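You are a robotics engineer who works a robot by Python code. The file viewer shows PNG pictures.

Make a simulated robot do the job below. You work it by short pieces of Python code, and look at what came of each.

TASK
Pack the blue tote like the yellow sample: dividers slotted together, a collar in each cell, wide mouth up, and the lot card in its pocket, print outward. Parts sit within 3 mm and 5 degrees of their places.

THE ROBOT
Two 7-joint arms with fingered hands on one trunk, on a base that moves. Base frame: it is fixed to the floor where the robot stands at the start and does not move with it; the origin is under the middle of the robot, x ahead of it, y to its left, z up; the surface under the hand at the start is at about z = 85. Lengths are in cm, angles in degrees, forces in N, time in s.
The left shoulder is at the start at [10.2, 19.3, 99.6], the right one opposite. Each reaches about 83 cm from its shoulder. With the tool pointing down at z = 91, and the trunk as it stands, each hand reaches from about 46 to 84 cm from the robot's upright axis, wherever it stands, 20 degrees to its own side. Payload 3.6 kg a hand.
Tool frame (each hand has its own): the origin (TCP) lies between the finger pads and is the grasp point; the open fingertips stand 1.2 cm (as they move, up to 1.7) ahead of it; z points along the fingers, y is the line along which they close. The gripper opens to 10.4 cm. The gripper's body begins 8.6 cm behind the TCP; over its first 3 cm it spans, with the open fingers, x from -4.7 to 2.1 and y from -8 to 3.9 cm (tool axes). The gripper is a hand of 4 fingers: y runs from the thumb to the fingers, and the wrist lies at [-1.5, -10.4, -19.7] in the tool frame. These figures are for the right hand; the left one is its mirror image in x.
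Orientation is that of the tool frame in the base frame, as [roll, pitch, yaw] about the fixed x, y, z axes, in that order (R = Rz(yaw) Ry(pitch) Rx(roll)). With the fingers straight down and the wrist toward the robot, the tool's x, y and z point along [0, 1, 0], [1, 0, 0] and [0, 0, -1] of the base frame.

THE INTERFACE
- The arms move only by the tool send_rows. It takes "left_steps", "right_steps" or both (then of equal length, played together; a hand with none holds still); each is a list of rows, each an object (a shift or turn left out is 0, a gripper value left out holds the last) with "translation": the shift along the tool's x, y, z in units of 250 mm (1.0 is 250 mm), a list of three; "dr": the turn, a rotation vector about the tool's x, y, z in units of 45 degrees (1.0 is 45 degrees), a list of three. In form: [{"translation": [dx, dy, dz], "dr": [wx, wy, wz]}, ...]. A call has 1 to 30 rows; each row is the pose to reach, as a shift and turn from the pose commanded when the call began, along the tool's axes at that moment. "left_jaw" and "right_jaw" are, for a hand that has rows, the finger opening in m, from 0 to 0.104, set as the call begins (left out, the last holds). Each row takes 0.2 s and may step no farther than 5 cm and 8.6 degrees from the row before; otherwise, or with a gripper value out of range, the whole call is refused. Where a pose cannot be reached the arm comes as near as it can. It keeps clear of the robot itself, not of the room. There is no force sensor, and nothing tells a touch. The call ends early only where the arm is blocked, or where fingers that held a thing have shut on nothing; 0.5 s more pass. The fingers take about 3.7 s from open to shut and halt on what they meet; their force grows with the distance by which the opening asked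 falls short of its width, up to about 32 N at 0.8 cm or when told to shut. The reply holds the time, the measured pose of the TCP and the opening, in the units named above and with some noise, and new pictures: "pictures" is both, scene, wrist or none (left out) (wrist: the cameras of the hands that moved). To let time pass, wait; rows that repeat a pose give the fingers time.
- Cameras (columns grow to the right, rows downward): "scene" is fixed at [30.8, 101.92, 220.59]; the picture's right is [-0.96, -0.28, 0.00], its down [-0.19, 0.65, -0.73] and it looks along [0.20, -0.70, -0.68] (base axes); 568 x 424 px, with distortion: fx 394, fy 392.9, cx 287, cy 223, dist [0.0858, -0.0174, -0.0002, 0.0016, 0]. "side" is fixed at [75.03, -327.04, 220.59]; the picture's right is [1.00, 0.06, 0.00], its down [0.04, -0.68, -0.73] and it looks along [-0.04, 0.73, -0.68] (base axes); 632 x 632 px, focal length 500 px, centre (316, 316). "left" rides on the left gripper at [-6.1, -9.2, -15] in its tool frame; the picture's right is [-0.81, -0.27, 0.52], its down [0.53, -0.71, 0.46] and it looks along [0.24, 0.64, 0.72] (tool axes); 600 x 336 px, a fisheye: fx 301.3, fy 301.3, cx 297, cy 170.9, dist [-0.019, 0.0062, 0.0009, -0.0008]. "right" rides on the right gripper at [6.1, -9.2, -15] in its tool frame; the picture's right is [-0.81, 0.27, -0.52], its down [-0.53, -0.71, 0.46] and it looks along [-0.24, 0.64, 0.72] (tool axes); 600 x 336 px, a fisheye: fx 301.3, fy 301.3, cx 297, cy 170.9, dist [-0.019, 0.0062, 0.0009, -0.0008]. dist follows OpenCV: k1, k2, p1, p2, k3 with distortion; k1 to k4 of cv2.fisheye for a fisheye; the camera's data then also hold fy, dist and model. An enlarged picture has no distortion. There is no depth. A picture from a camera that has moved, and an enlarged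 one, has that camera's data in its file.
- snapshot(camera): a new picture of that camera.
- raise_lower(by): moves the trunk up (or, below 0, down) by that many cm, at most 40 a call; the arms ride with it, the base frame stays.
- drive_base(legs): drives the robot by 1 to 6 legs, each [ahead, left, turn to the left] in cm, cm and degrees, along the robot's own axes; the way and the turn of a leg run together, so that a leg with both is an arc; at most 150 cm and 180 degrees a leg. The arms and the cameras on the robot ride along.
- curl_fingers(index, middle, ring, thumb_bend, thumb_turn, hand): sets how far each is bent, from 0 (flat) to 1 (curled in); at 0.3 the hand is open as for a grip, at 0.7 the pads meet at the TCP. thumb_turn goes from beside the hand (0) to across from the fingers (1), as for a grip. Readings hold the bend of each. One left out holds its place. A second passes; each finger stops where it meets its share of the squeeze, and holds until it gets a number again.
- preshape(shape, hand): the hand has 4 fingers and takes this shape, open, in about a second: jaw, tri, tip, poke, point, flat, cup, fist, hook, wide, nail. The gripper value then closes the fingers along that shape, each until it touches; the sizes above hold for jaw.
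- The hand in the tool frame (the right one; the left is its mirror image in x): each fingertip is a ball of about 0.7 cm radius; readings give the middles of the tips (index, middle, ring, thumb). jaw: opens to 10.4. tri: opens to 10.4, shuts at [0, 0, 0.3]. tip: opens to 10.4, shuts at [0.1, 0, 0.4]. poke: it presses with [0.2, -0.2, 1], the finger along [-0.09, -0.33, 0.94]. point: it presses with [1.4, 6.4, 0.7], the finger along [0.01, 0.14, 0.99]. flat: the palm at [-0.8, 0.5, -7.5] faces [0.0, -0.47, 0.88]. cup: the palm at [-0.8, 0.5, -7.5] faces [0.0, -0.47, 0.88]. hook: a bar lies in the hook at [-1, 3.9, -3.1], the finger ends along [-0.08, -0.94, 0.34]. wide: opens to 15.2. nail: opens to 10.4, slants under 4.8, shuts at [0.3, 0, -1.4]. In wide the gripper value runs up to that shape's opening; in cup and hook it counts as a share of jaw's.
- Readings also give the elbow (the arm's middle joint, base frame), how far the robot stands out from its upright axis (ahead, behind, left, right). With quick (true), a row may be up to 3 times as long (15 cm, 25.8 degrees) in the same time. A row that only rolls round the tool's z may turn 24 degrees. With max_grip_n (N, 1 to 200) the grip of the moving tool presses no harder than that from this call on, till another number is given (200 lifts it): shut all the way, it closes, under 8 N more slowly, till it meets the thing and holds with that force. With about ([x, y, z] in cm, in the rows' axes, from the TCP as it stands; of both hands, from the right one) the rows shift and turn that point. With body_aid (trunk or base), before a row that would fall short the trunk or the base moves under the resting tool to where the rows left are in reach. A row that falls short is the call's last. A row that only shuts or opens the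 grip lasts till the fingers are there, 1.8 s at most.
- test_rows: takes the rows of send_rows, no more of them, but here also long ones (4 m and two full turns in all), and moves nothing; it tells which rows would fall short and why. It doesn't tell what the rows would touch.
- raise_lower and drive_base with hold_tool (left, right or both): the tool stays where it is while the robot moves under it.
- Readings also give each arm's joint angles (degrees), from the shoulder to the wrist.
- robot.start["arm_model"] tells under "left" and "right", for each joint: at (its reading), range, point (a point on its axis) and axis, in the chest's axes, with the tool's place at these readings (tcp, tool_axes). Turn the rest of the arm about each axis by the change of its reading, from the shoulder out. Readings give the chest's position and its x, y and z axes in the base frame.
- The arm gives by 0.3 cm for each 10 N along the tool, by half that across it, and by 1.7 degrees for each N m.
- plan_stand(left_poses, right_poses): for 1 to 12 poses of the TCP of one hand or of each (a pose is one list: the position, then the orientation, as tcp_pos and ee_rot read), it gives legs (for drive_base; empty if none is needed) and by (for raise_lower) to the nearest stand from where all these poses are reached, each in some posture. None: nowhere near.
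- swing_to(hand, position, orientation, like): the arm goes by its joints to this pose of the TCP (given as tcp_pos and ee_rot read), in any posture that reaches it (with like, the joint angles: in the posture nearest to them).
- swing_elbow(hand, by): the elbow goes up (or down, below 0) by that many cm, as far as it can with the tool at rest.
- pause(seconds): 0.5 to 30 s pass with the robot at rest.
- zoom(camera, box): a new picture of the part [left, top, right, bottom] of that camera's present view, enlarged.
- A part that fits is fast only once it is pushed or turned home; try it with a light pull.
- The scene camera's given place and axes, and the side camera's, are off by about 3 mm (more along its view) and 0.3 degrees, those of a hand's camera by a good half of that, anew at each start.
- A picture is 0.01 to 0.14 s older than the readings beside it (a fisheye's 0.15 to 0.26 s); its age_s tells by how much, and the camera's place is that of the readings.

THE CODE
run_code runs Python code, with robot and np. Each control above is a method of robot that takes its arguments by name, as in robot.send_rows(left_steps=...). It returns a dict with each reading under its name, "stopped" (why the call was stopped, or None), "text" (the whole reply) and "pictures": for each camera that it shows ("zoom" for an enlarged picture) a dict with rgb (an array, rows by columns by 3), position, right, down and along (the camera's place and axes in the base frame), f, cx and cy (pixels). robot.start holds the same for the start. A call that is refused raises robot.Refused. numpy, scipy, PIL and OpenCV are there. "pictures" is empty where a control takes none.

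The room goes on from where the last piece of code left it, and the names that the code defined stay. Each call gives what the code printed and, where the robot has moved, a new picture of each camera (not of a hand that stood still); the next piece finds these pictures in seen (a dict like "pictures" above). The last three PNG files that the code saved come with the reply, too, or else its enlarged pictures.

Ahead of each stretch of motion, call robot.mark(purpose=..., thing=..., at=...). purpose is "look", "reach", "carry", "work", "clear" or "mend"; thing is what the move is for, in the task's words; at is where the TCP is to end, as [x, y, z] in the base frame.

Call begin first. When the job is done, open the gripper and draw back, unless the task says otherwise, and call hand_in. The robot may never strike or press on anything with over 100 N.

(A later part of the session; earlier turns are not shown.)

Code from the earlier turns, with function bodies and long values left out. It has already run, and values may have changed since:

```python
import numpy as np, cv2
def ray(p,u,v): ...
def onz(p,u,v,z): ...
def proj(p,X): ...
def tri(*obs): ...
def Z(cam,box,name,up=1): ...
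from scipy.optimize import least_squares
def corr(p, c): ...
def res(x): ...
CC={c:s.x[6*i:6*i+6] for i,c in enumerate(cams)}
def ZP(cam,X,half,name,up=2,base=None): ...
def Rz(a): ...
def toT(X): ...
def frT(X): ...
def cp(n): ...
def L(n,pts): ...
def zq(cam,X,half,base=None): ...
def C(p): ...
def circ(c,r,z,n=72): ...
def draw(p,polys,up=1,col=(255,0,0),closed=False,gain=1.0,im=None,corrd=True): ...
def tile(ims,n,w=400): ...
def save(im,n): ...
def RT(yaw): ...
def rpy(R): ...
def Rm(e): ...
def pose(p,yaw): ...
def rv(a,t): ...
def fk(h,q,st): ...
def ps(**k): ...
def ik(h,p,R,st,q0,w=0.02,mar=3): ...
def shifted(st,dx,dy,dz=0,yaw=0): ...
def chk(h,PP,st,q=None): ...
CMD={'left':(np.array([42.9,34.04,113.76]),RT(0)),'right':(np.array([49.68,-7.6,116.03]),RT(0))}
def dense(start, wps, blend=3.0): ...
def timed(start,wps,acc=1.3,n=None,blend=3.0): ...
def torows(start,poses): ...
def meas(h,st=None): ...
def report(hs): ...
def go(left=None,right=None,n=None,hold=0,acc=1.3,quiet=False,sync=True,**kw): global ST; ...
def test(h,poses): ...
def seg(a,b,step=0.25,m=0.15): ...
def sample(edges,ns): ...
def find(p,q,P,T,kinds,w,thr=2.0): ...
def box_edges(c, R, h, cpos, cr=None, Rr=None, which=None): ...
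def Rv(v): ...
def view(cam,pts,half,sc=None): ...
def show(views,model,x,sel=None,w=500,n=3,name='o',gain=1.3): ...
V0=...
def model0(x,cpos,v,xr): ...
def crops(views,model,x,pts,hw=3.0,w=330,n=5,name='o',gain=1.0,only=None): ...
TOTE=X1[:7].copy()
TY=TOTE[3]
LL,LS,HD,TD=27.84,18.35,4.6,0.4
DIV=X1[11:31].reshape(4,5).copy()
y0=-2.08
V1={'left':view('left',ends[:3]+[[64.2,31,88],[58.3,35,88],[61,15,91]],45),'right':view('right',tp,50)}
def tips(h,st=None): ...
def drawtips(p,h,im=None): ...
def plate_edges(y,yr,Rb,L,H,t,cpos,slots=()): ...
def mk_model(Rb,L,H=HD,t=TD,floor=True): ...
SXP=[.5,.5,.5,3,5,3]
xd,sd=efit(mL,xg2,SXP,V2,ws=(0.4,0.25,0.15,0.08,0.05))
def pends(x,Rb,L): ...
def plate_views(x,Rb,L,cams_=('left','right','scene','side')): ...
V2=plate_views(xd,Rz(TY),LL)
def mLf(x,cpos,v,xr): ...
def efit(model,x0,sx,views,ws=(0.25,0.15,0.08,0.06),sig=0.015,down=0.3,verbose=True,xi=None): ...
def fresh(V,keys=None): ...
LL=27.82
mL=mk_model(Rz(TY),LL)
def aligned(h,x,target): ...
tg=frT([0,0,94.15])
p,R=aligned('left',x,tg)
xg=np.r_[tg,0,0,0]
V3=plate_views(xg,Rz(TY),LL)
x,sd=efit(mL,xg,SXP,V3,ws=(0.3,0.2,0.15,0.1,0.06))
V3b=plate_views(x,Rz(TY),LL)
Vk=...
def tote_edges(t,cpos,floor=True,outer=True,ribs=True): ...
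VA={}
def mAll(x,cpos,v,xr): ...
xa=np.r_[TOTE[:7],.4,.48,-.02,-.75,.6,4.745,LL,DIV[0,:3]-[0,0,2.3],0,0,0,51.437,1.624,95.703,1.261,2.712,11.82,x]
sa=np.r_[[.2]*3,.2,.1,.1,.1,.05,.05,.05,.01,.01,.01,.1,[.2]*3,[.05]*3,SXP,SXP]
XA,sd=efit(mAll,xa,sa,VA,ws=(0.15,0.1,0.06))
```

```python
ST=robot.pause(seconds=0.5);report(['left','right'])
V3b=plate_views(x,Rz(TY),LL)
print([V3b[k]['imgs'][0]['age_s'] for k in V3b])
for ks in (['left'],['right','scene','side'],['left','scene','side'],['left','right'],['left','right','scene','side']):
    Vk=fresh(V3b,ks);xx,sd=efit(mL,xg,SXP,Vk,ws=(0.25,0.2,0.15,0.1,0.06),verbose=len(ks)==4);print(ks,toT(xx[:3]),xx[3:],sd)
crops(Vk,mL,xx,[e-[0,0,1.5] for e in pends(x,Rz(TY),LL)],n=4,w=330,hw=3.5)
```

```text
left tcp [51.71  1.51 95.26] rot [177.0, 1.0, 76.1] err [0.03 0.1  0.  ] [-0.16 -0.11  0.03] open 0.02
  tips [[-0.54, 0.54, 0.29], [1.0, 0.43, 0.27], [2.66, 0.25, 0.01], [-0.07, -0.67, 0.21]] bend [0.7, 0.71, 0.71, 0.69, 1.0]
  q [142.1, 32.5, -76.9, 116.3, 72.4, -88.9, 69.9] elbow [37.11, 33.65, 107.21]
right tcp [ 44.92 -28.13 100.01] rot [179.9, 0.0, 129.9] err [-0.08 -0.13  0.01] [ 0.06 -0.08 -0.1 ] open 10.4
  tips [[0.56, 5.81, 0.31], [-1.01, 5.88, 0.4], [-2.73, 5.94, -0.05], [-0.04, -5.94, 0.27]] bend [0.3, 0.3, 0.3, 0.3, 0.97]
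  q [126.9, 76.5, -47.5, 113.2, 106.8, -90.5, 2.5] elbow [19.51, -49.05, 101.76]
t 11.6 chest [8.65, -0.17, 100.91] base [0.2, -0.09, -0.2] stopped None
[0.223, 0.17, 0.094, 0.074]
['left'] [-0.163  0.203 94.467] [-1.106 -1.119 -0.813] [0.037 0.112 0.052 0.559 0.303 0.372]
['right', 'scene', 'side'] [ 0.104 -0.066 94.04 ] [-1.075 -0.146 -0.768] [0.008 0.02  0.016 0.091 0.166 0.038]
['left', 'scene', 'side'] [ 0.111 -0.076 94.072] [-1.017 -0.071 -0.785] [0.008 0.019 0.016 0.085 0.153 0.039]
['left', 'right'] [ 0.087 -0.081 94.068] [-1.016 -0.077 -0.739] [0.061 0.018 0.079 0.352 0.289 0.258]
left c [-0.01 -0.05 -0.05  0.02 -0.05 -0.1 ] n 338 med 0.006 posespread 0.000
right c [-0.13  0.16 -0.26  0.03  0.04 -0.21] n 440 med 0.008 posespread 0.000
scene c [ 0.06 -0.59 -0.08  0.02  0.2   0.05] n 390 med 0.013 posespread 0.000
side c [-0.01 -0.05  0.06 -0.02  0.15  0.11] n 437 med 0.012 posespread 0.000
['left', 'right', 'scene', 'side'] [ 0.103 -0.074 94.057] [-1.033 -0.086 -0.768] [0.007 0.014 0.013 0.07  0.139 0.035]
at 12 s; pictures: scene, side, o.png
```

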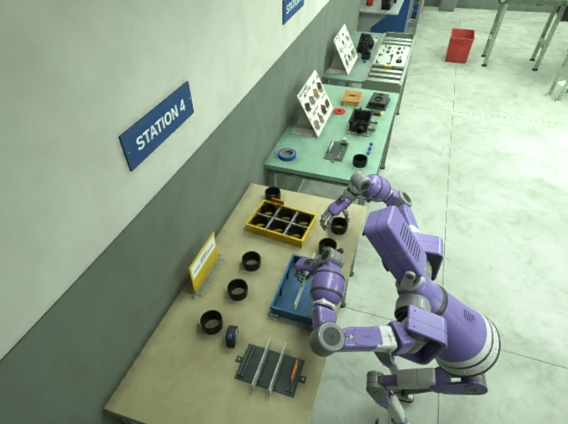

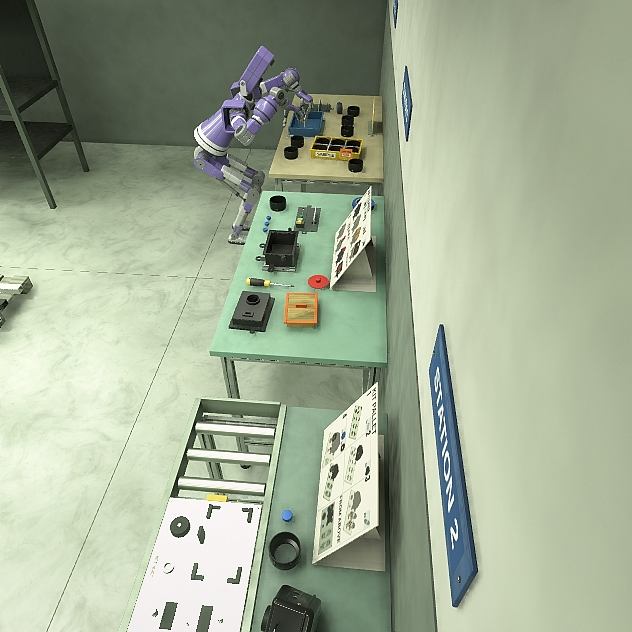

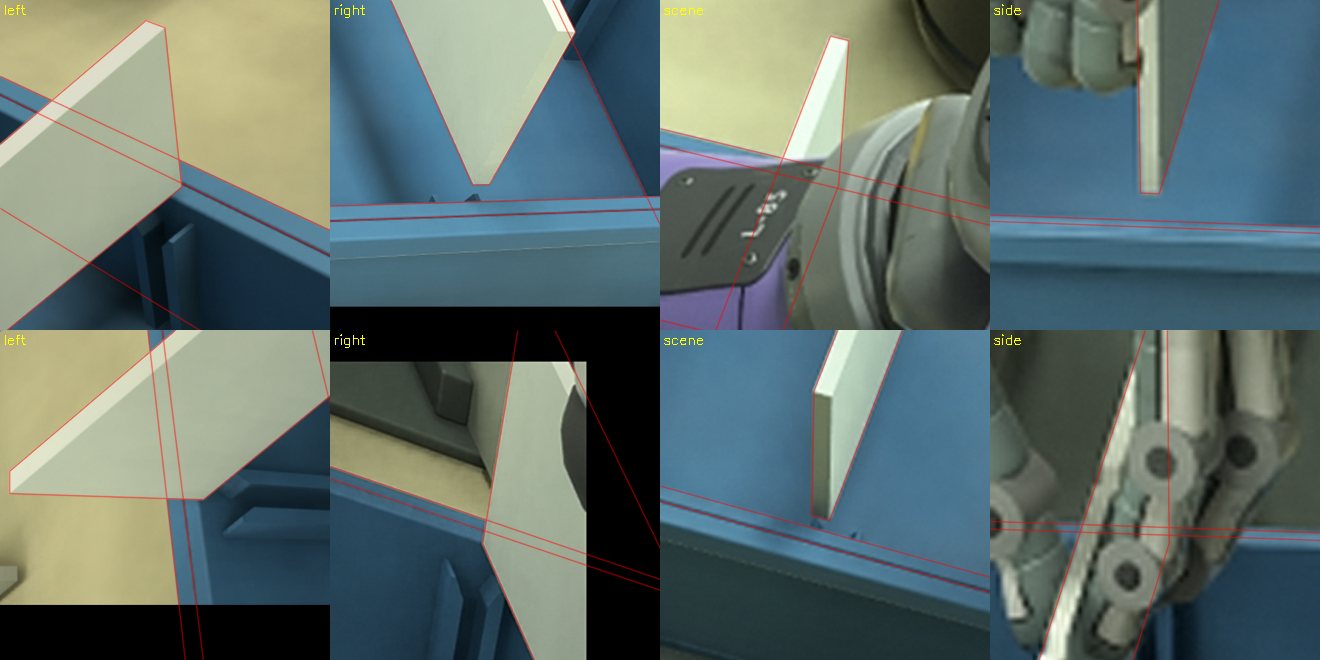

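```python
tg=frT([0,0,93.95]);p,R=aligned('left',xx,tg)
go(left=[(p,R,0.4,0.05),(p-[0,0,1.7],R,0.45)])
def measure_plate(xg,Rb,L,model,cams_=('left','right','scene','side'),ws=(0.35,0.25,0.15,0.1,0.06),H=HD):
    V=plate_views(xg,Rb,L,cams_)
    x,sd=efit(model,xg,SXP,V,ws=ws);print('T',toT(x[:3]),'rot',Rz(-TY)@x[3:6],'sd',sd)
    crops(V,model,x,[e-[0,0,1.0] for e in pends(x,Rb,L)],n=4,w=330,hw=3.5)
    return x,V
x,V4=measure_plate(np.r_[tg-[0,0,1.7],0,0,0],Rz(TY),LL,mL)
```

```text
rows 6
left tcp [51.52  1.44 93.4 ] rot [177.5, -0.2, 76.9] err [-0.07 -0.03 -0.05] [0.09 0.01 0.05] open 0.02
  tips [[-0.54, 0.54, 0.29], [1.0, 0.43, 0.27], [2.76, 0.09, -0.01], [-0.07, -0.67, 0.21]] bend [0.7, 0.71, 0.71, 0.69, 1.0]
  q [140.7, 32.2, -78.3, 117.5, 70.4, -89.3, 71.4] elbow [37.49, 33.51, 106.45]
t 13.2 chest [8.65, -0.17, 100.91] base [0.2, -0.09, -0.2] stopped None
left c [-0.06 -0.14  0.02  0.   -0.04 -0.13] n 319 med 0.006 posespread 0.000
right c [-0.14  0.16 -0.25  0.04  0.03 -0.21] n 481 med 0.007 posespread 0.000
scene c [ 0.06 -0.59 -0.08  0.02  0.2   0.05] n 392 med 0.014 posespread 0.000
side c [-0.01 -0.05  0.06 -0.02  0.15  0.11] n 419 med 0.012 posespread 0.000
T [-0.021  0.042 92.313] rot [ 0.457 -0.077  0.123] sd [0.007 0.016 0.013 0.076 0.137 0.036]
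at 13 s; pictures: scene, left, side, o.png
```

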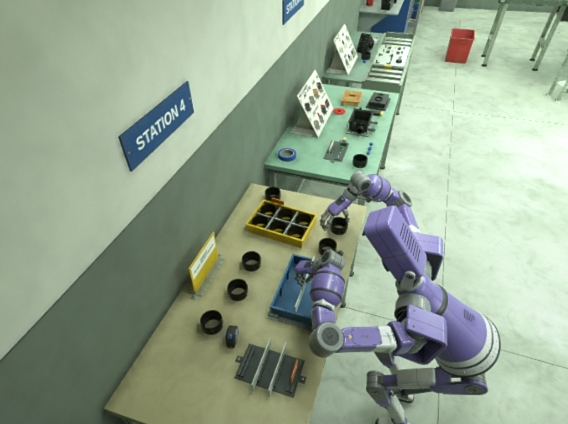

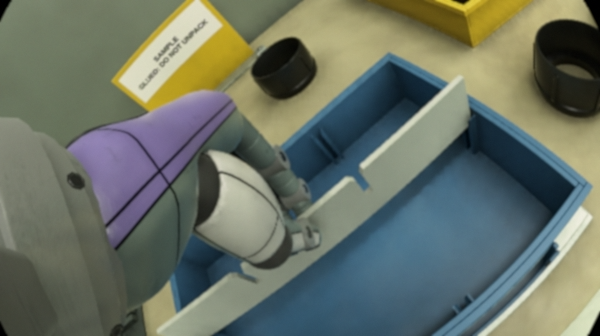

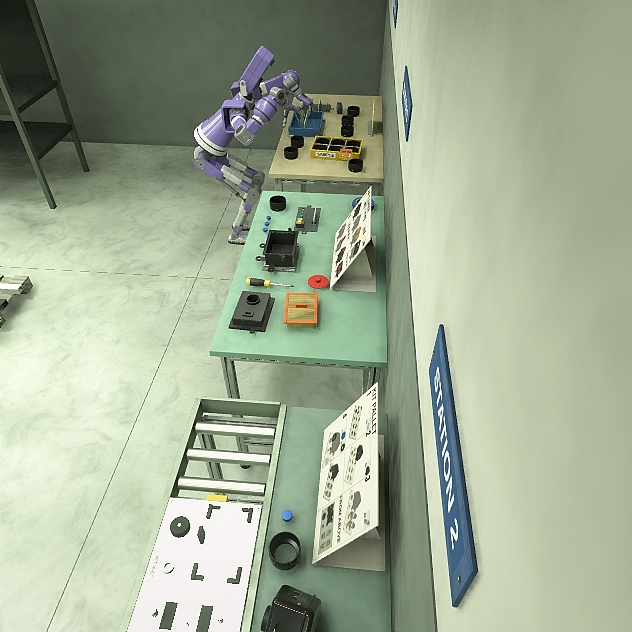

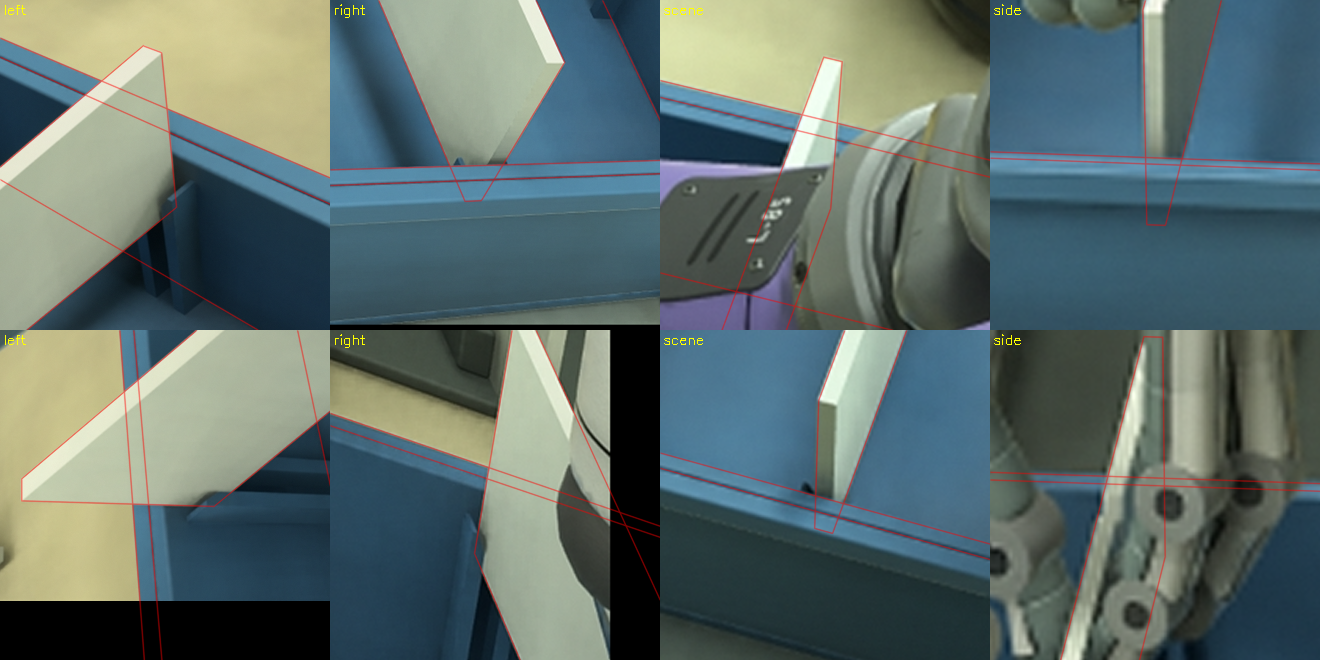

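```python
ZF=TOTE[2]-TOTE[6]
p,R=CMD['left'];go(left=[(p+[0.01,-0.02,ZF+2.3-x[2]-0.12],R,0.7)])
x,V4=measure_plate(np.r_[frT([0,0,ZF+2.3]),0,0,0],Rz(TY),LL,mL)
```

```text
rows 6
left tcp [51.57  1.45 89.74] rot [177.5, -0.1, 76.8] err [-0.03  0.    0.13] [-0.01  0.03 -0.05] open 0.02
  tips [[-0.54, 0.54, 0.29], [1.0, 0.43, 0.27], [2.76, 0.09, -0.01], [-0.07, -0.67, 0.21]] bend [0.7, 0.71, 0.71, 0.69, 1.0]
  q [137.8, 33.1, -81.8, 120.3, 65.8, -86.8, 74.1] elbow [37.68, 33.71, 104.57]
t 14.7 chest [8.65, 0.03, 100.71] base [0.2, -0.09, -0.2] stopped None
left c [-0.1  -0.33 -0.2   0.15 -0.02 -0.17] n 229 med 0.007 posespread 0.000
right c [-0.14  0.19 -0.22  0.09  0.03 -0.25] n 458 med 0.010 posespread 0.000
scene c [ 0.05 -0.59 -0.08  0.02  0.2   0.06] n 388 med 0.017 posespread 0.000
side c [-0.01 -0.05  0.06 -0.02  0.15  0.11] n 387 med 0.011 posespread 0.000
T [ 0.013 -0.238 88.809] rot [ 0.289 -0.138  0.136] sd [0.009 0.03  0.018 0.114 0.17  0.056]
at 15 s; pictures: scene, left, side, o.png
```

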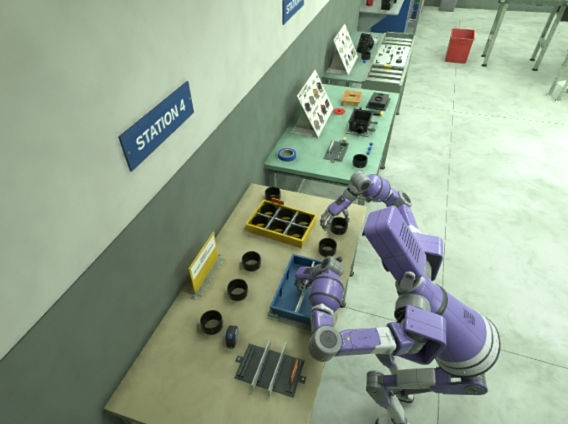

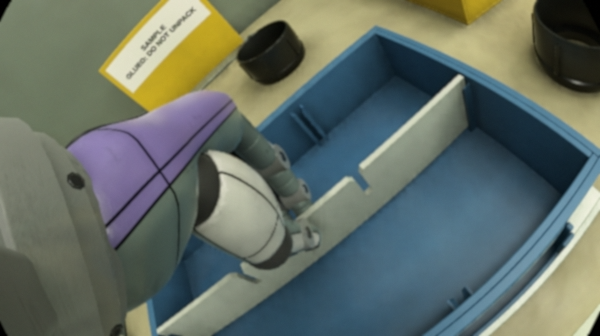

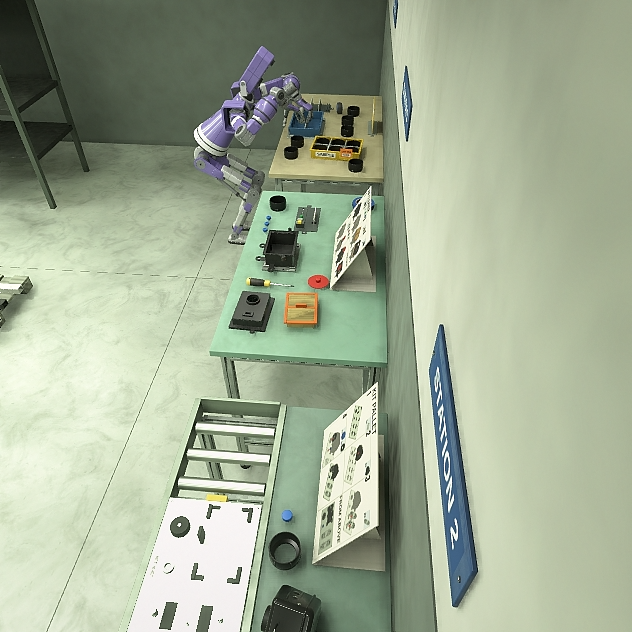

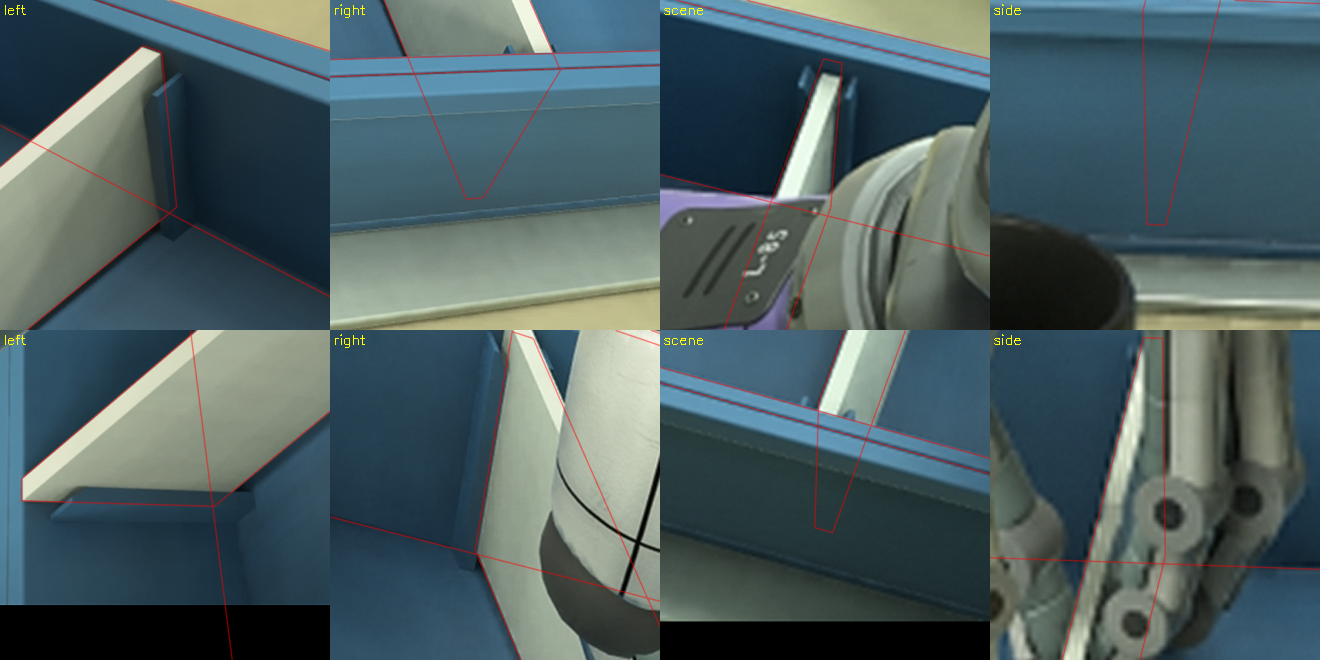

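```python
p,R=CMD['left']
robot.mark(purpose='clear',thing='long divider',at=[52,5,96])
go(left=[],n=1,left_jaw=0.018,quiet=True)
go(left=[(p+[0,0,5.5],R,2.5,2.5),([52,5,96],RT(-10),3)],quiet=True)
robot.mark(purpose='reach',thing='first short divider',at=[58.48,39.5,89.4])
ST=robot.preshape(shape='tri',hand='left');report(['left'])
x,V4=measure_plate(np.r_[frT([0,0,ZF+2.3]),0,0,0],Rz(TY),LL,mL,ws=(0.15,0.1,0.06))
```

```text
left tcp [52.07  5.09 96.07] rot [179.8, 0.0, 80.2] err [0.07 0.09 0.07] [-0.03 -0.2   0.2 ] open 9.69
  tips [[-0.92, 5.77, 0.32], [0.89, 5.78, 0.46], [2.47, -0.81, -5.06], [-0.01, -5.98, 0.21]] bend [0.31, 0.31, 0.93, 0.34, 0.98]
  q [143.6, 36.2, -76.7, 114.8, 76.1, -91.6, 67.8] elbow [36.07, 35.43, 107.53]
t 18.4 chest [8.64, -0.01, 100.97] base [0.2, -0.09, -0.2] stopped None
left c [-0.02 -0.1  -0.07 -0.05  0.01 -0.12] n 393 med 0.006 posespread 0.010
right c [-0.17  0.19 -0.24  0.09  0.08 -0.22] n 479 med 0.007 posespread 0.000
scene c [ 0.06 -0.59 -0.08  0.02  0.2   0.06] n 380 med 0.018 posespread 0.000
side c [-0.01 -0.05  0.06 -0.02  0.15  0.11] n 407 med 0.012 posespread 0.000
T [-0.034  0.032 88.56 ] rot [0.016 0.026 0.033] sd [0.007 0.026 0.016 0.107 0.133 0.046]
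at 32 s; pictures: scene, left, side, o.png
```

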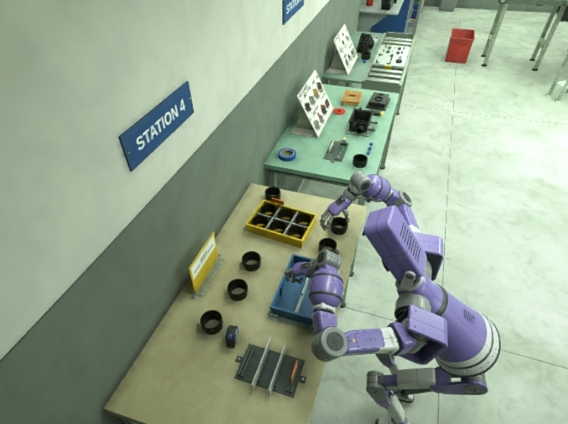

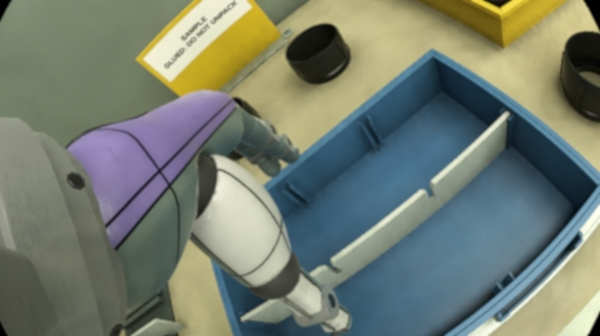

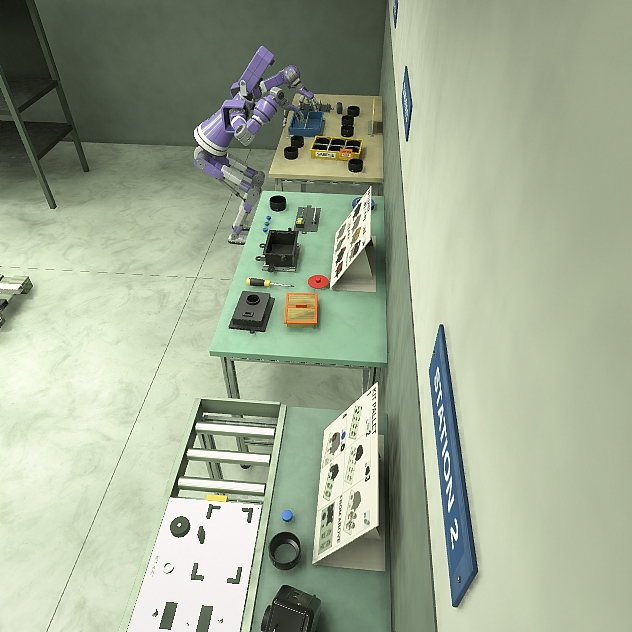

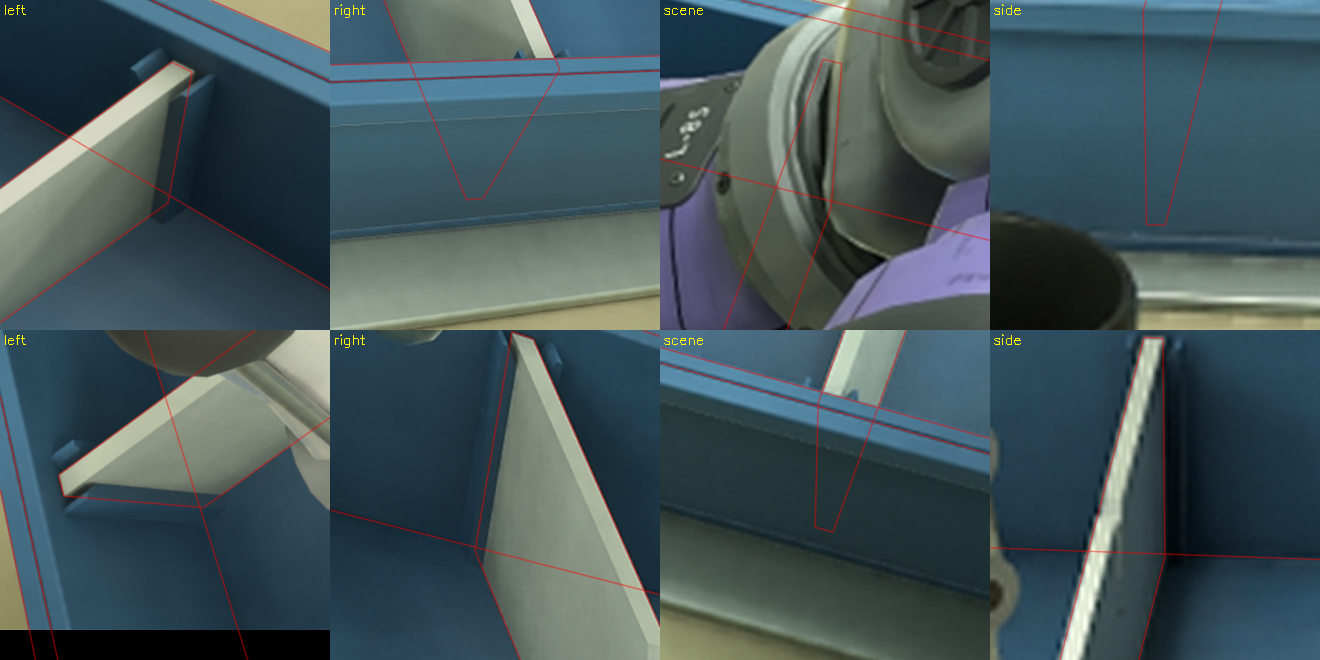

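```python
XL=x.copy()
g=DIV[1,:3]+Rz(y0)@[0,2.5,0];g[2]=89.4
go(left=[(g+[0,0,6.5],RT(y0),3.2,3.5),(g,RT(y0),1.3)],left_jaw=0.02)
go(left=[],n=1,left_jaw=0.0)
def mslots(x,cpos,v,xr):
    E=[]
    for s in(-1,1):
        E+=box_edges(frT([0,s*4.745,ZF+2.3]),Rz(TY-90),[.2,LS/2,2.3],cpos)
    return E
crops(V4,mslots,x,[frT([a,b,89.5]) for b in(-4.745,4.745) for a in(-9,0,9)],hw=2.5,w=250,n=6,only=['left','right'])
```

```text
rows 16
left tcp [58.4  39.68 89.27] rot [179.9, -0.2, 87.9] err [-0.08 -0.02 -0.13] [ 0.2  -0.11 -0.02] open 1.91
  tips [[-0.83, 1.72, 0.41], [0.89, 1.72, 0.38], [2.44, -0.74, -5.41], [0.06, -1.78, 0.37]] bend [0.62, 0.62, 0.95, 0.63, 1.0]
  q [132.5, 74.7, -78.1, 94.8, 80.7, -70.8, 18.8] elbow [21.02, 48.81, 100.97]
t 37.9 chest [8.74, 0.01, 100.71] base [0.2, -0.09, -0.2] stopped None
rows 1
left tcp [58.43 39.67 89.26] rot [179.9, -0.1, 87.8] err [-0.05 -0.03 -0.14] [ 0.1  -0.1  -0.12] open 0.0
  tips [[-0.63, 0.75, 0.42], [0.91, 0.7, 0.43], [2.47, -0.67, -6.14], [0.12, -0.64, 0.3]] bend [0.7, 0.7, 0.99, 0.71, 1.0]
  q [132.5, 74.7, -78.1, 94.8, 80.7, -70.7, 18.8] elbow [21.02, 48.81, 100.97]
t 39.6 chest [8.75, 0.01, 100.71] base [0.2, -0.09, -0.2] stopped None
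at 40 s; pictures: scene, left, side, o.png
```

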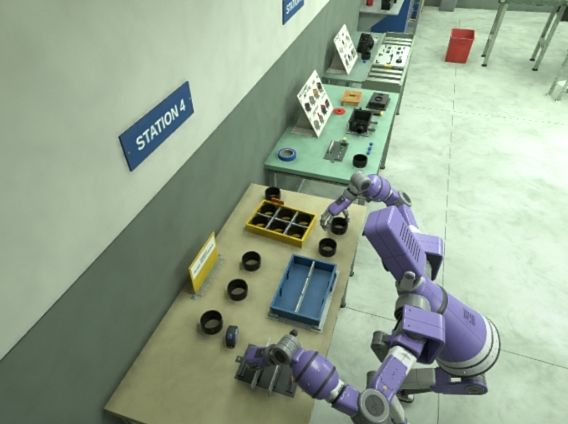

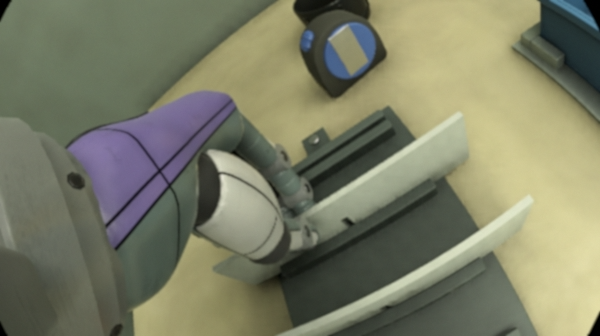

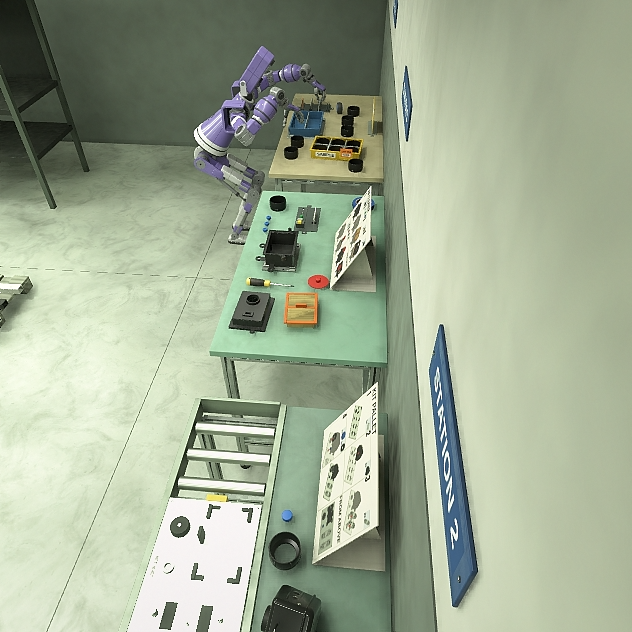

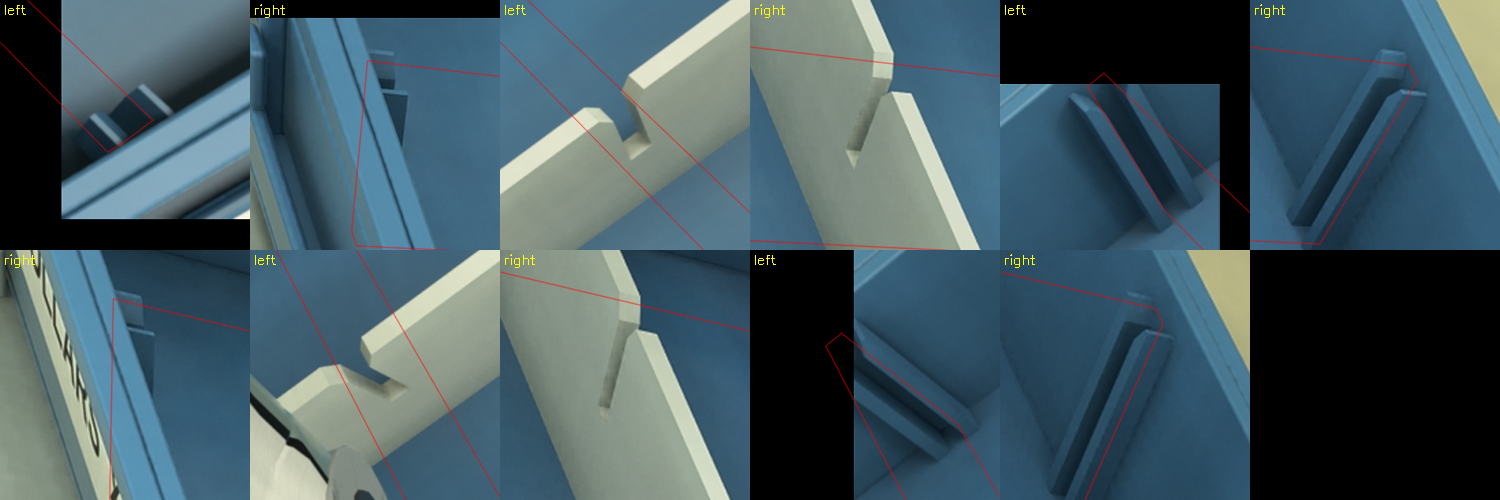

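```python
def mk_modelS(Rb,L,H=HD,t=TD):
    def m(x,cpos,v,xr):
        return tote_edges(TOTE,cpos)+plate_edges(x,xr,Rb,L,H,t,cpos)
    return m
RbS=Rz(TY-90);mS=mk_modelS(RbS,LS)
ys=-4.745
h=frT([2.5,ys,96.0])
robot.mark(purpose='carry',thing='first short divider',at=[float(h[0]),float(h[1]),89.7])
go(left=[(g+[0,0,2],RT(y0),1.0,0),(g+[0,0,9],RT(y0),3,3.5),(h+[0,0,2.4],RT(TY-90),4,2),(h,RT(TY-90),1.2)],hold=1)
x,V5=measure_plate(np.r_[frT([0,ys,96-1.07]),0,0,0],RbS,LS,mS,ws=(0.6,0.45,0.3,0.2,0.12,0.06))
```

```text
rows 21
left tcp [53.87 -3.32 95.83] rot [-179.9, 0.1, -1.7] err [-0.05 -0.01 -0.17] [0.1  0.1  0.37] open 0.0
  tips [[-0.81, 0.61, 0.41], [0.86, 0.61, 0.42], [2.64, -0.38, -6.48], [0.12, -0.64, 0.3]] bend [0.7, 0.7, 1.0, 0.71, 1.0]
  q [134.8, 21.7, -69.4, 79.5, 111.3, -81.8, -29.6] elbow [39.82, 28.44, 103.92]
t 44.0 chest [8.74, 0.01, 100.66] base [0.2, -0.09, -0.2] stopped None
left c [-0.19 -0.21 -0.06  0.31 -0.25 -0.27] n 214 med 0.011 posespread 0.000
right c [-0.13  0.18 -0.18  0.04  0.01 -0.2 ] n 393 med 0.009 posespread 0.000
scene c [ 0.06 -0.59 -0.08  0.02  0.2   0.06] n 358 med 0.012 posespread 0.000
side c [-0.01 -0.05  0.06 -0.01  0.15  0.11] n 377 med 0.017 posespread 0.000
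T [ 0.302 -4.87  94.94 ] rot [2.606 0.535 0.225] sd [0.012 0.015 0.014 0.245 0.117 0.103]
at 44 s; pictures: scene, left, side, o.png
```

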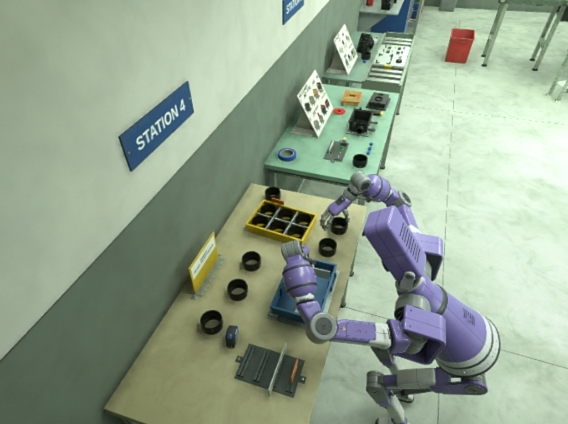

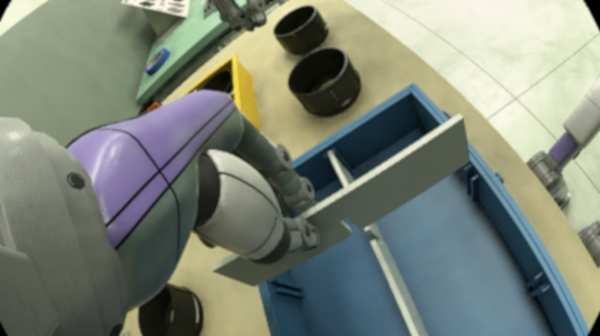

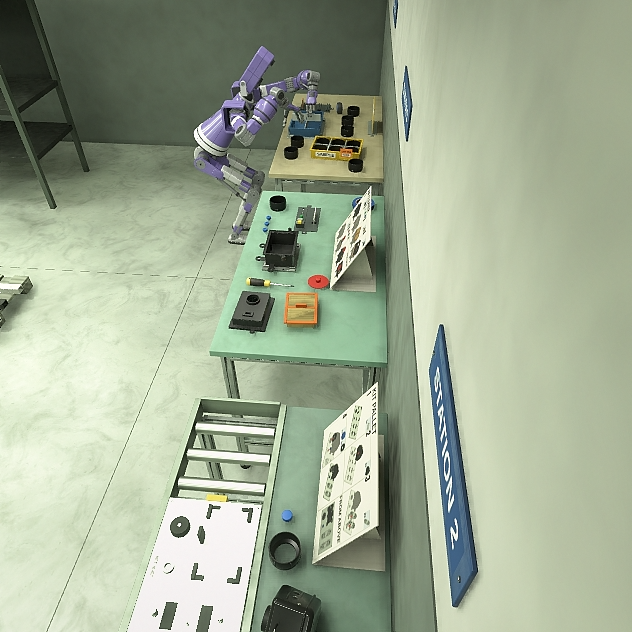

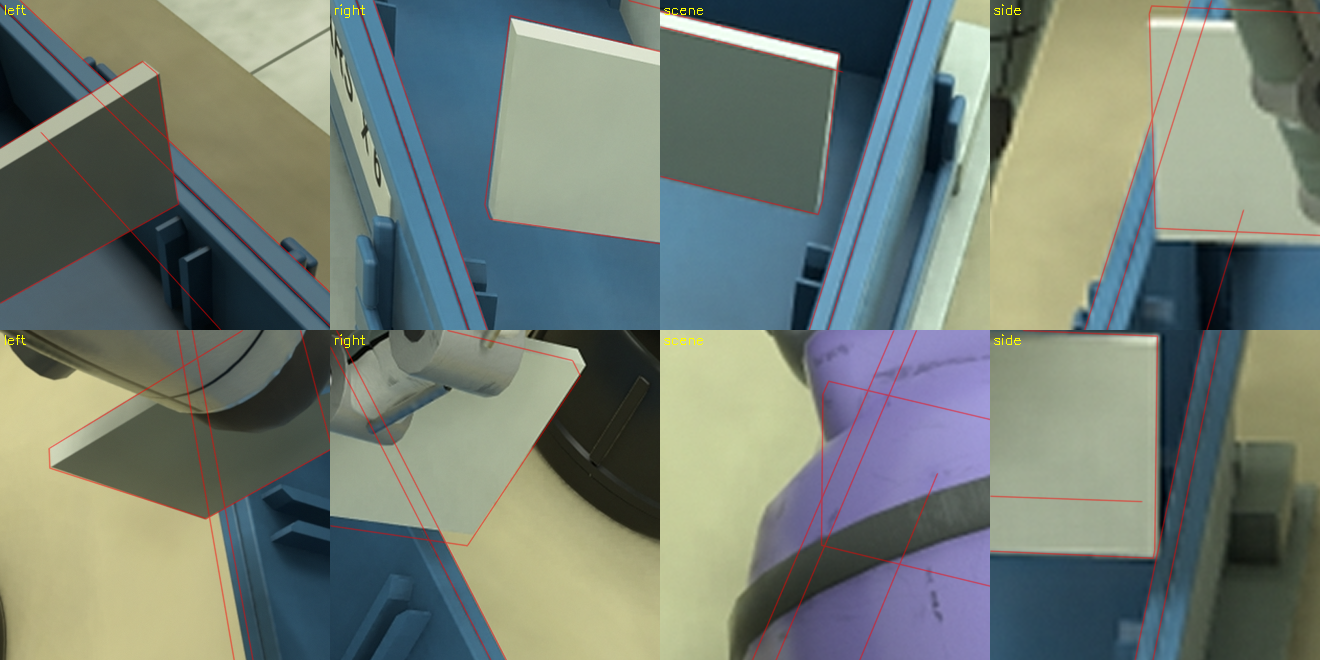

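```python
def score(model,x,V,w=0.05):
    s=0
    for v,W in V.items():
        if not W['imgs']: continue
        c=W.get('c',W['c0']);cpos=corr(W['imgs'][0],c)['position'];E=model(x,cpos,v,x)
        if not E: continue
        ns=[len(e[0]) if e[2][0]=='c' else max(4,int(9*np.sqrt(np.linalg.norm(e[1]-e[0])))) for e in E]
        P,T=sample(E,ns);kinds=sum([[e[2]]*k for e,k in zip(E,ns)],[]);I=set()
        for p in W['imgs']:
            q=corr(p,c);idx,uv,nn,sc=find(p,q,P,T,kinds,0.12,thr=1.5)
            if len(idx): I|=set(idx[np.abs(((proj(q,P[idx])-uv)*nn).sum(1)/sc)<w])
        s+=len(I)
    return s
def mtote(x,cpos,v,xr): return tote_edges(TOTE,cpos)
def robust(obj,xg,sx,V,pert,tries=6,ws=(0.4,0.3,0.2,0.12,0.08),bg=mtote):
    Vh={k:v for k,v in V.items() if v['cam'] in('left','right') and v['imgs']}
    for v in V.values(): v.pop('c',None)
    if Vh and bg: efit(bg,[0],[1],Vh,ws=(0.2,0.12,0.07),verbose=False)
    rng=np.random.default_rng(0);best=None;sc=[]
    for k in range(tries):
        W={n:{'imgs':v['imgs'],'c0':v.get('c',v['c0']).copy(),'sc':np.full(6,0.01)} for n,v in V.items()}
        xi=(xg if best is None or k%2 else best[1])+(rng.normal(size=len(xg))*pert if k else 0)
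        x,_=efit(obj,xg,sx,W,ws=ws,verbose=False,xi=xi);s=score(obj,x,W);sc.append(s)
        if best is None or s>best[0]: best=(s,x)
    both=lambda x,cpos,v,xr:(bg(x,cpos,v,xr) if bg else [])+obj(x,cpos,v,xr)
    x,sd=efit(both,xg,sx,V,ws=(0.12,0.08,0.05),xi=best[1]);print('scores',sc,score(obj,x,V))
    return x,sd,both
def measure_plate(xg,Rb,L,H=HD,t=TD,cams_=('left','right','scene','side'),V=None,tries=6):
    V=V or plate_views(xg,Rb,L,cams_)
    x,sd,model=robust(lambda x,cpos,v,xr:plate_edges(x,xr,Rb,L,H,t,cpos),xg,SXP,V,np.array([.15,.15,.15,1.5,1.5,1.5]),tries)
    print('T',toT(x[:3]),'rot',Rz(-TY)@x[3:6],'sd',sd)
    crops(V,model,x,[e-[0,0,1.0] for e in pends(x,Rb,L)],n=4,w=300,hw=3.5)
    return x,V
CC['left']=np.array([-0.02,-0.11,-0.02,-0.03,0.02,-0.11]);CCR0=CC['right'].copy();CC['right']=np.array([-0.15,0.17,-0.22,0.05,0.05,-0.22])
for k in('left','right'):V5[k]['c0']=CC[k].copy()
x,V5=measure_plate(np.r_[frT([0,ys,96-1.07]),0,0,0],RbS,LS,V=V5)
```

```text
left c [-0.05 -0.1  -0.07  0.02 -0.01 -0.04] n 190 med 0.012 posespread 0.000
right c [-0.12  0.18 -0.21  0.04  0.02 -0.21] n 385 med 0.005 posespread 0.000
scene c [ 0.06 -0.59 -0.08  0.02  0.2   0.06] n 348 med 0.009 posespread 0.000
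side c [-0.01 -0.05  0.06 -0.02  0.15  0.11] n 339 med 0.017 posespread 0.000
scores [286, 286, 286, 237, 286, 286] 225
T [ 0.252 -4.585 94.858] rot [ 2.53  -0.211  0.448] sd [0.013 0.015 0.014 0.229 0.107 0.108]
at 44 s; pictures: o.png
```

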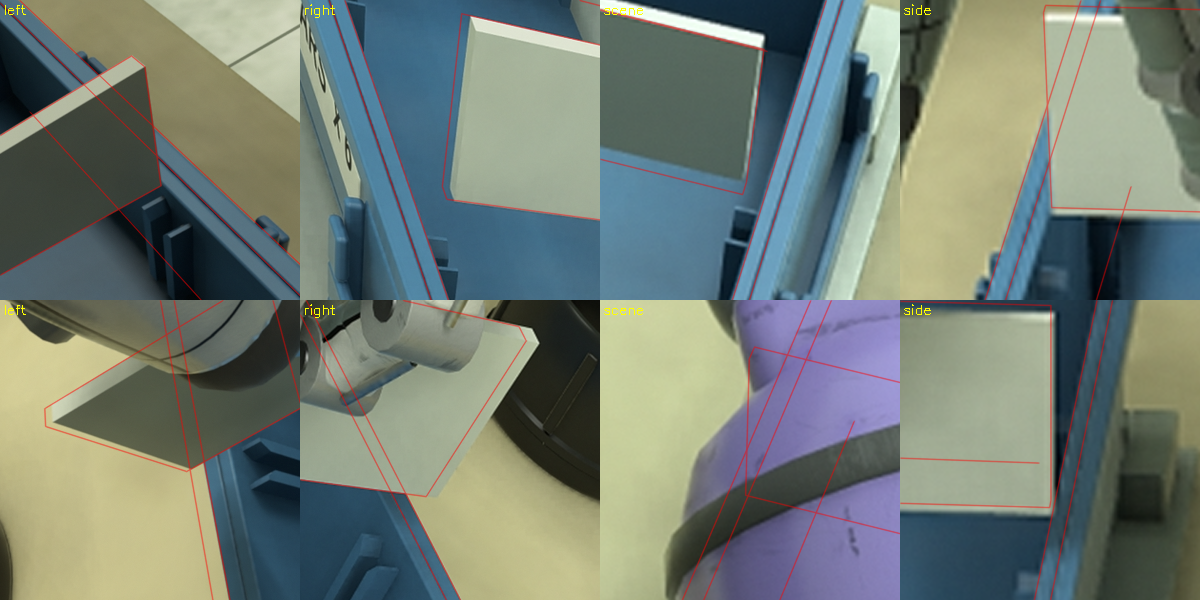

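```python
x,V5b=measure_plate(np.r_[frT([0.3,ys-0.1,94.75]),2,0,0],RbS,LS)
for k in V5: print(k,V5[k]['imgs'][0]['position'],V5b[k]['imgs'][0]['position'])
```

```text
left c [-0.06 -0.09 -0.1  -0.03  0.02 -0.07] n 194 med 0.011 posespread 0.000
right c [-0.11  0.18 -0.22  0.02  0.02 -0.2 ] n 376 med 0.006 posespread 0.000
scene c [ 0.06 -0.59 -0.08  0.02  0.2   0.06] n 353 med 0.008 posespread 0.000
side c [-0.01 -0.05  0.06 -0.02  0.15  0.11] n 356 med 0.016 posespread 0.000
scores [285, 285, 286, 285, 285, 284] 215
T [ 0.248 -4.572 94.833] rot [ 2.804 -0.033  0.407] sd [0.013 0.015 0.014 0.24  0.121 0.116]
left [ 48.2    6.03 110.83] [ 48.2    6.03 110.83]
right [ 33.95 -29.06 115.04] [ 33.95 -29.06 115.04]
scene [ 30.8  101.92 220.59] [ 30.8  101.92 220.59]
side [  75.03 -327.04  220.59] [  75.03 -327.04  220.59]
at 44 s; pictures: o.png
```

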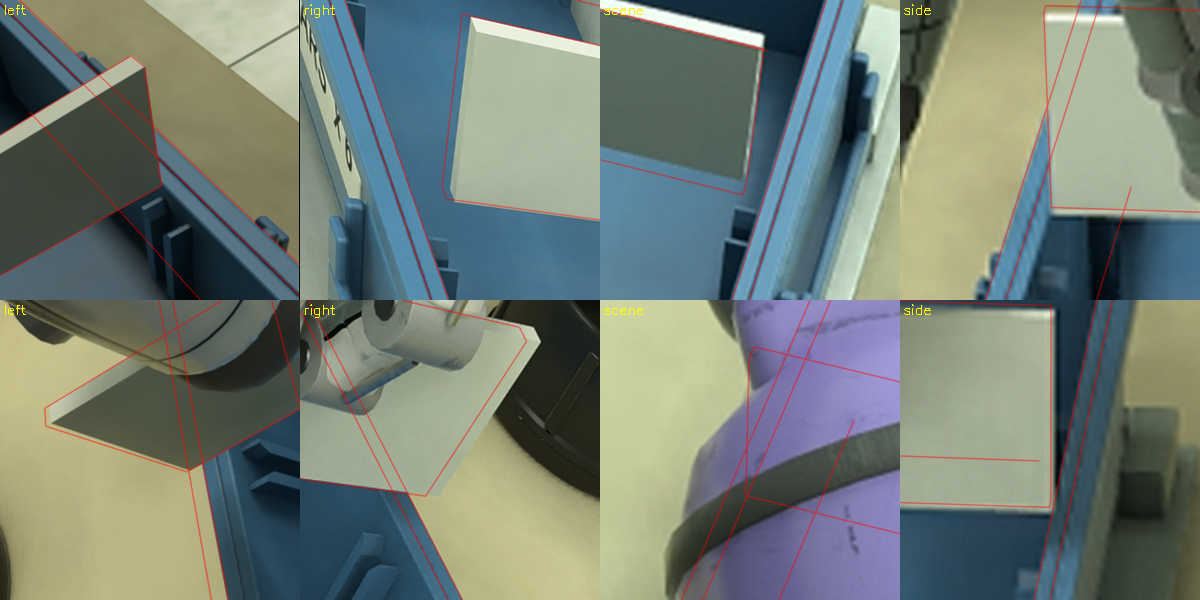

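```python
def mbg(x,cpos,v,xr): return tote_edges(TOTE,cpos)+plate_edges(XL,XL,Rz(TY),LL,HD,TD,cpos)
Vk=fresh(V5b,['left']);Vk['left']['sc']=np.array([.5,.5,.5,.5,.5,.5])
efit(mbg,[0],[1],Vk,ws=(0.7,0.5,0.3,0.2,0.12,0.07))
q=Vk['left']['imgs'][0];print(corr(q,Vk['left']['c'])['position']-corr(q,CC['left'])['position'])
oS=lambda x,cpos,v,xr:plate_edges(x,xr,RbS,LS,HD,TD,cpos)
Vr=fresh(V5b,['right','scene','side'])
xr_,sd,mm=robust(oS,np.r_[frT([0.3,ys-0.1,94.75]),2,0,0],SXP,Vr,np.array([.15,.15,.15,1.5,1.5,1.5]));print(toT(xr_[:3]),xr_[3:])
Vr.update(Vk)
crops(Vr,lambda *a:mbg(*a)+oS(*a),xr_,[e-[0,0,1.0] for e in pends(xr_,RbS,LS)],n=4,w=300,hw=3.5)
```

```text
left c [-0.55 -0.46 -0.19 -0.07  0.23  0.05] n 191 med 0.008 posespread 0.000
[ 0.194 -0.292  0.552]
right c [-0.12  0.19 -0.21  0.05  0.03 -0.21] n 426 med 0.004 posespread 0.000
scene c [ 0.06 -0.59 -0.08  0.02  0.2   0.06] n 365 med 0.011 posespread 0.000
side c [-0.01 -0.05  0.06 -0.02  0.15  0.11] n 334 med 0.016 posespread 0.000
scores [258, 260, 258, 258, 260, 261] 207
[ 0.343 -4.836 95.047] [ 2.986 -0.481  0.389]
at 44 s; pictures: o.png
```

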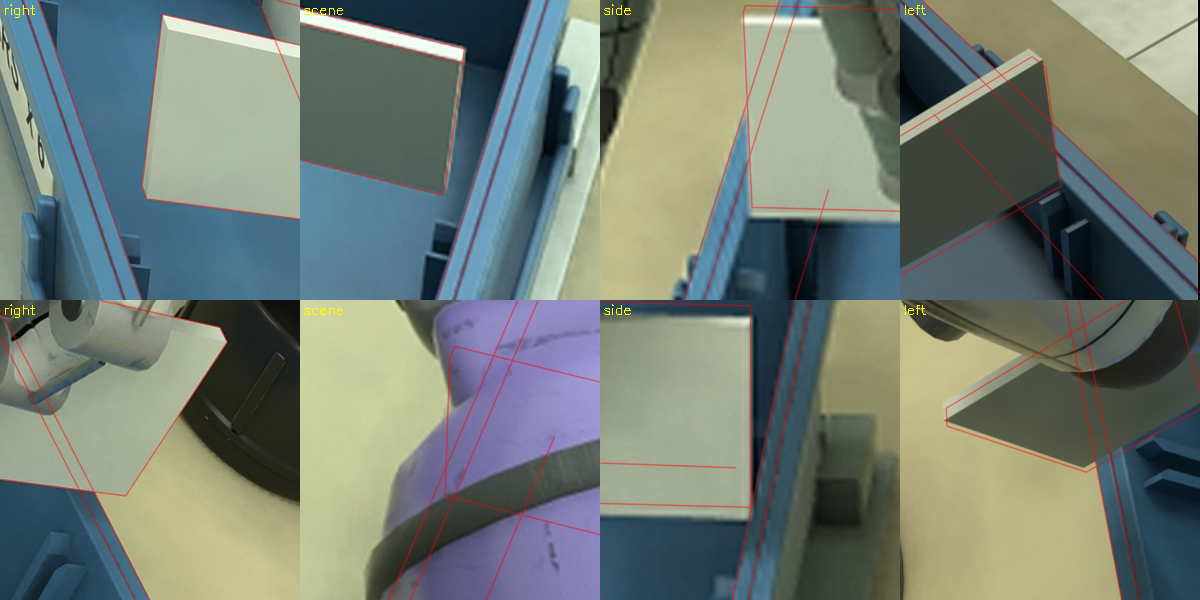

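```python
def inhand(obj,xg,V,h,sx=SXP,pert=np.array([.15,.15,.15,1.5,1.5,1.5])):
    W={h:{'imgs':V[h]['imgs'],'c0':CC[h].copy(),'sc':np.full(6,0.005),'cam':h}}
    x,sd,_=robust(obj,xg,sx,W,pert,bg=None);print('inhand T',toT(x[:3]),Rz(-TY)@x[3:6],sd);return x,W
x,W=inhand(oS,np.r_[frT([0.15,ys+0.2,94.75]),3,0,0],V5b,'left')
tg=frT([-0.02,ys+0.02,94.1]);p,R=aligned('left',x,tg)
if np.linalg.norm(p-CMD['left'][0])<1.2:
    go(left=[(p,R,0.6)],quiet=True);ST=robot.pause(seconds=0.5);report(['left'])
    x,V6=measure_plate(np.r_[tg,0,0,0],RbS,LS,tries=3)
```

```text
left c [-0.02 -0.11 -0.02 -0.03  0.02 -0.11] n 114 med 0.002 posespread 0.000
scores [111, 111, 111, 111, 111, 111] 111
inhand T [ 0.159 -4.682 94.663] [ 3.17  -0.185  0.573] [0.038 0.022 0.039 0.257 0.51  0.297]
left tcp [53.68 -3.27 95.35] rot [177.0, 0.2, -2.5] err [-0.07  0.03 -0.08] [0.17 0.02 0.15] open 0.0
  tips [[-0.81, 0.61, 0.41], [0.86, 0.61, 0.42], [2.64, -0.38, -6.48], [0.12, -0.64, 0.3]] bend [0.7, 0.7, 1.0, 0.71, 1.0]
  q [132.4, 23.4, -68.1, 81.4, 111.9, -79.8, -30.9] elbow [39.96, 29.52, 102.64]
t 45.6 chest [8.75, 0.01, 100.66] base [0.2, -0.09, -0.2] stopped None
left c [-0.11 -0.1  -0.04 -0.09 -0.14  0.02] n 201 med 0.009 posespread 0.000
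right c [-0.14  0.16 -0.29  0.04  0.04 -0.22] n 413 med 0.007 posespread 0.000
scene c [ 0.06 -0.59 -0.08  0.02  0.2   0.06] n 335 med 0.010 posespread 0.000
side c [-0.01 -0.05  0.06 -0.02  0.15  0.11] n 378 med 0.018 posespread 0.000
scores [316, 315, 316] 299
T [ 0.176 -4.691 94.033] rot [-0.268 -0.12  -0.04 ] sd [0.013 0.015 0.012 0.251 0.104 0.115]
at 46 s; pictures: scene, left, side, o.png
```

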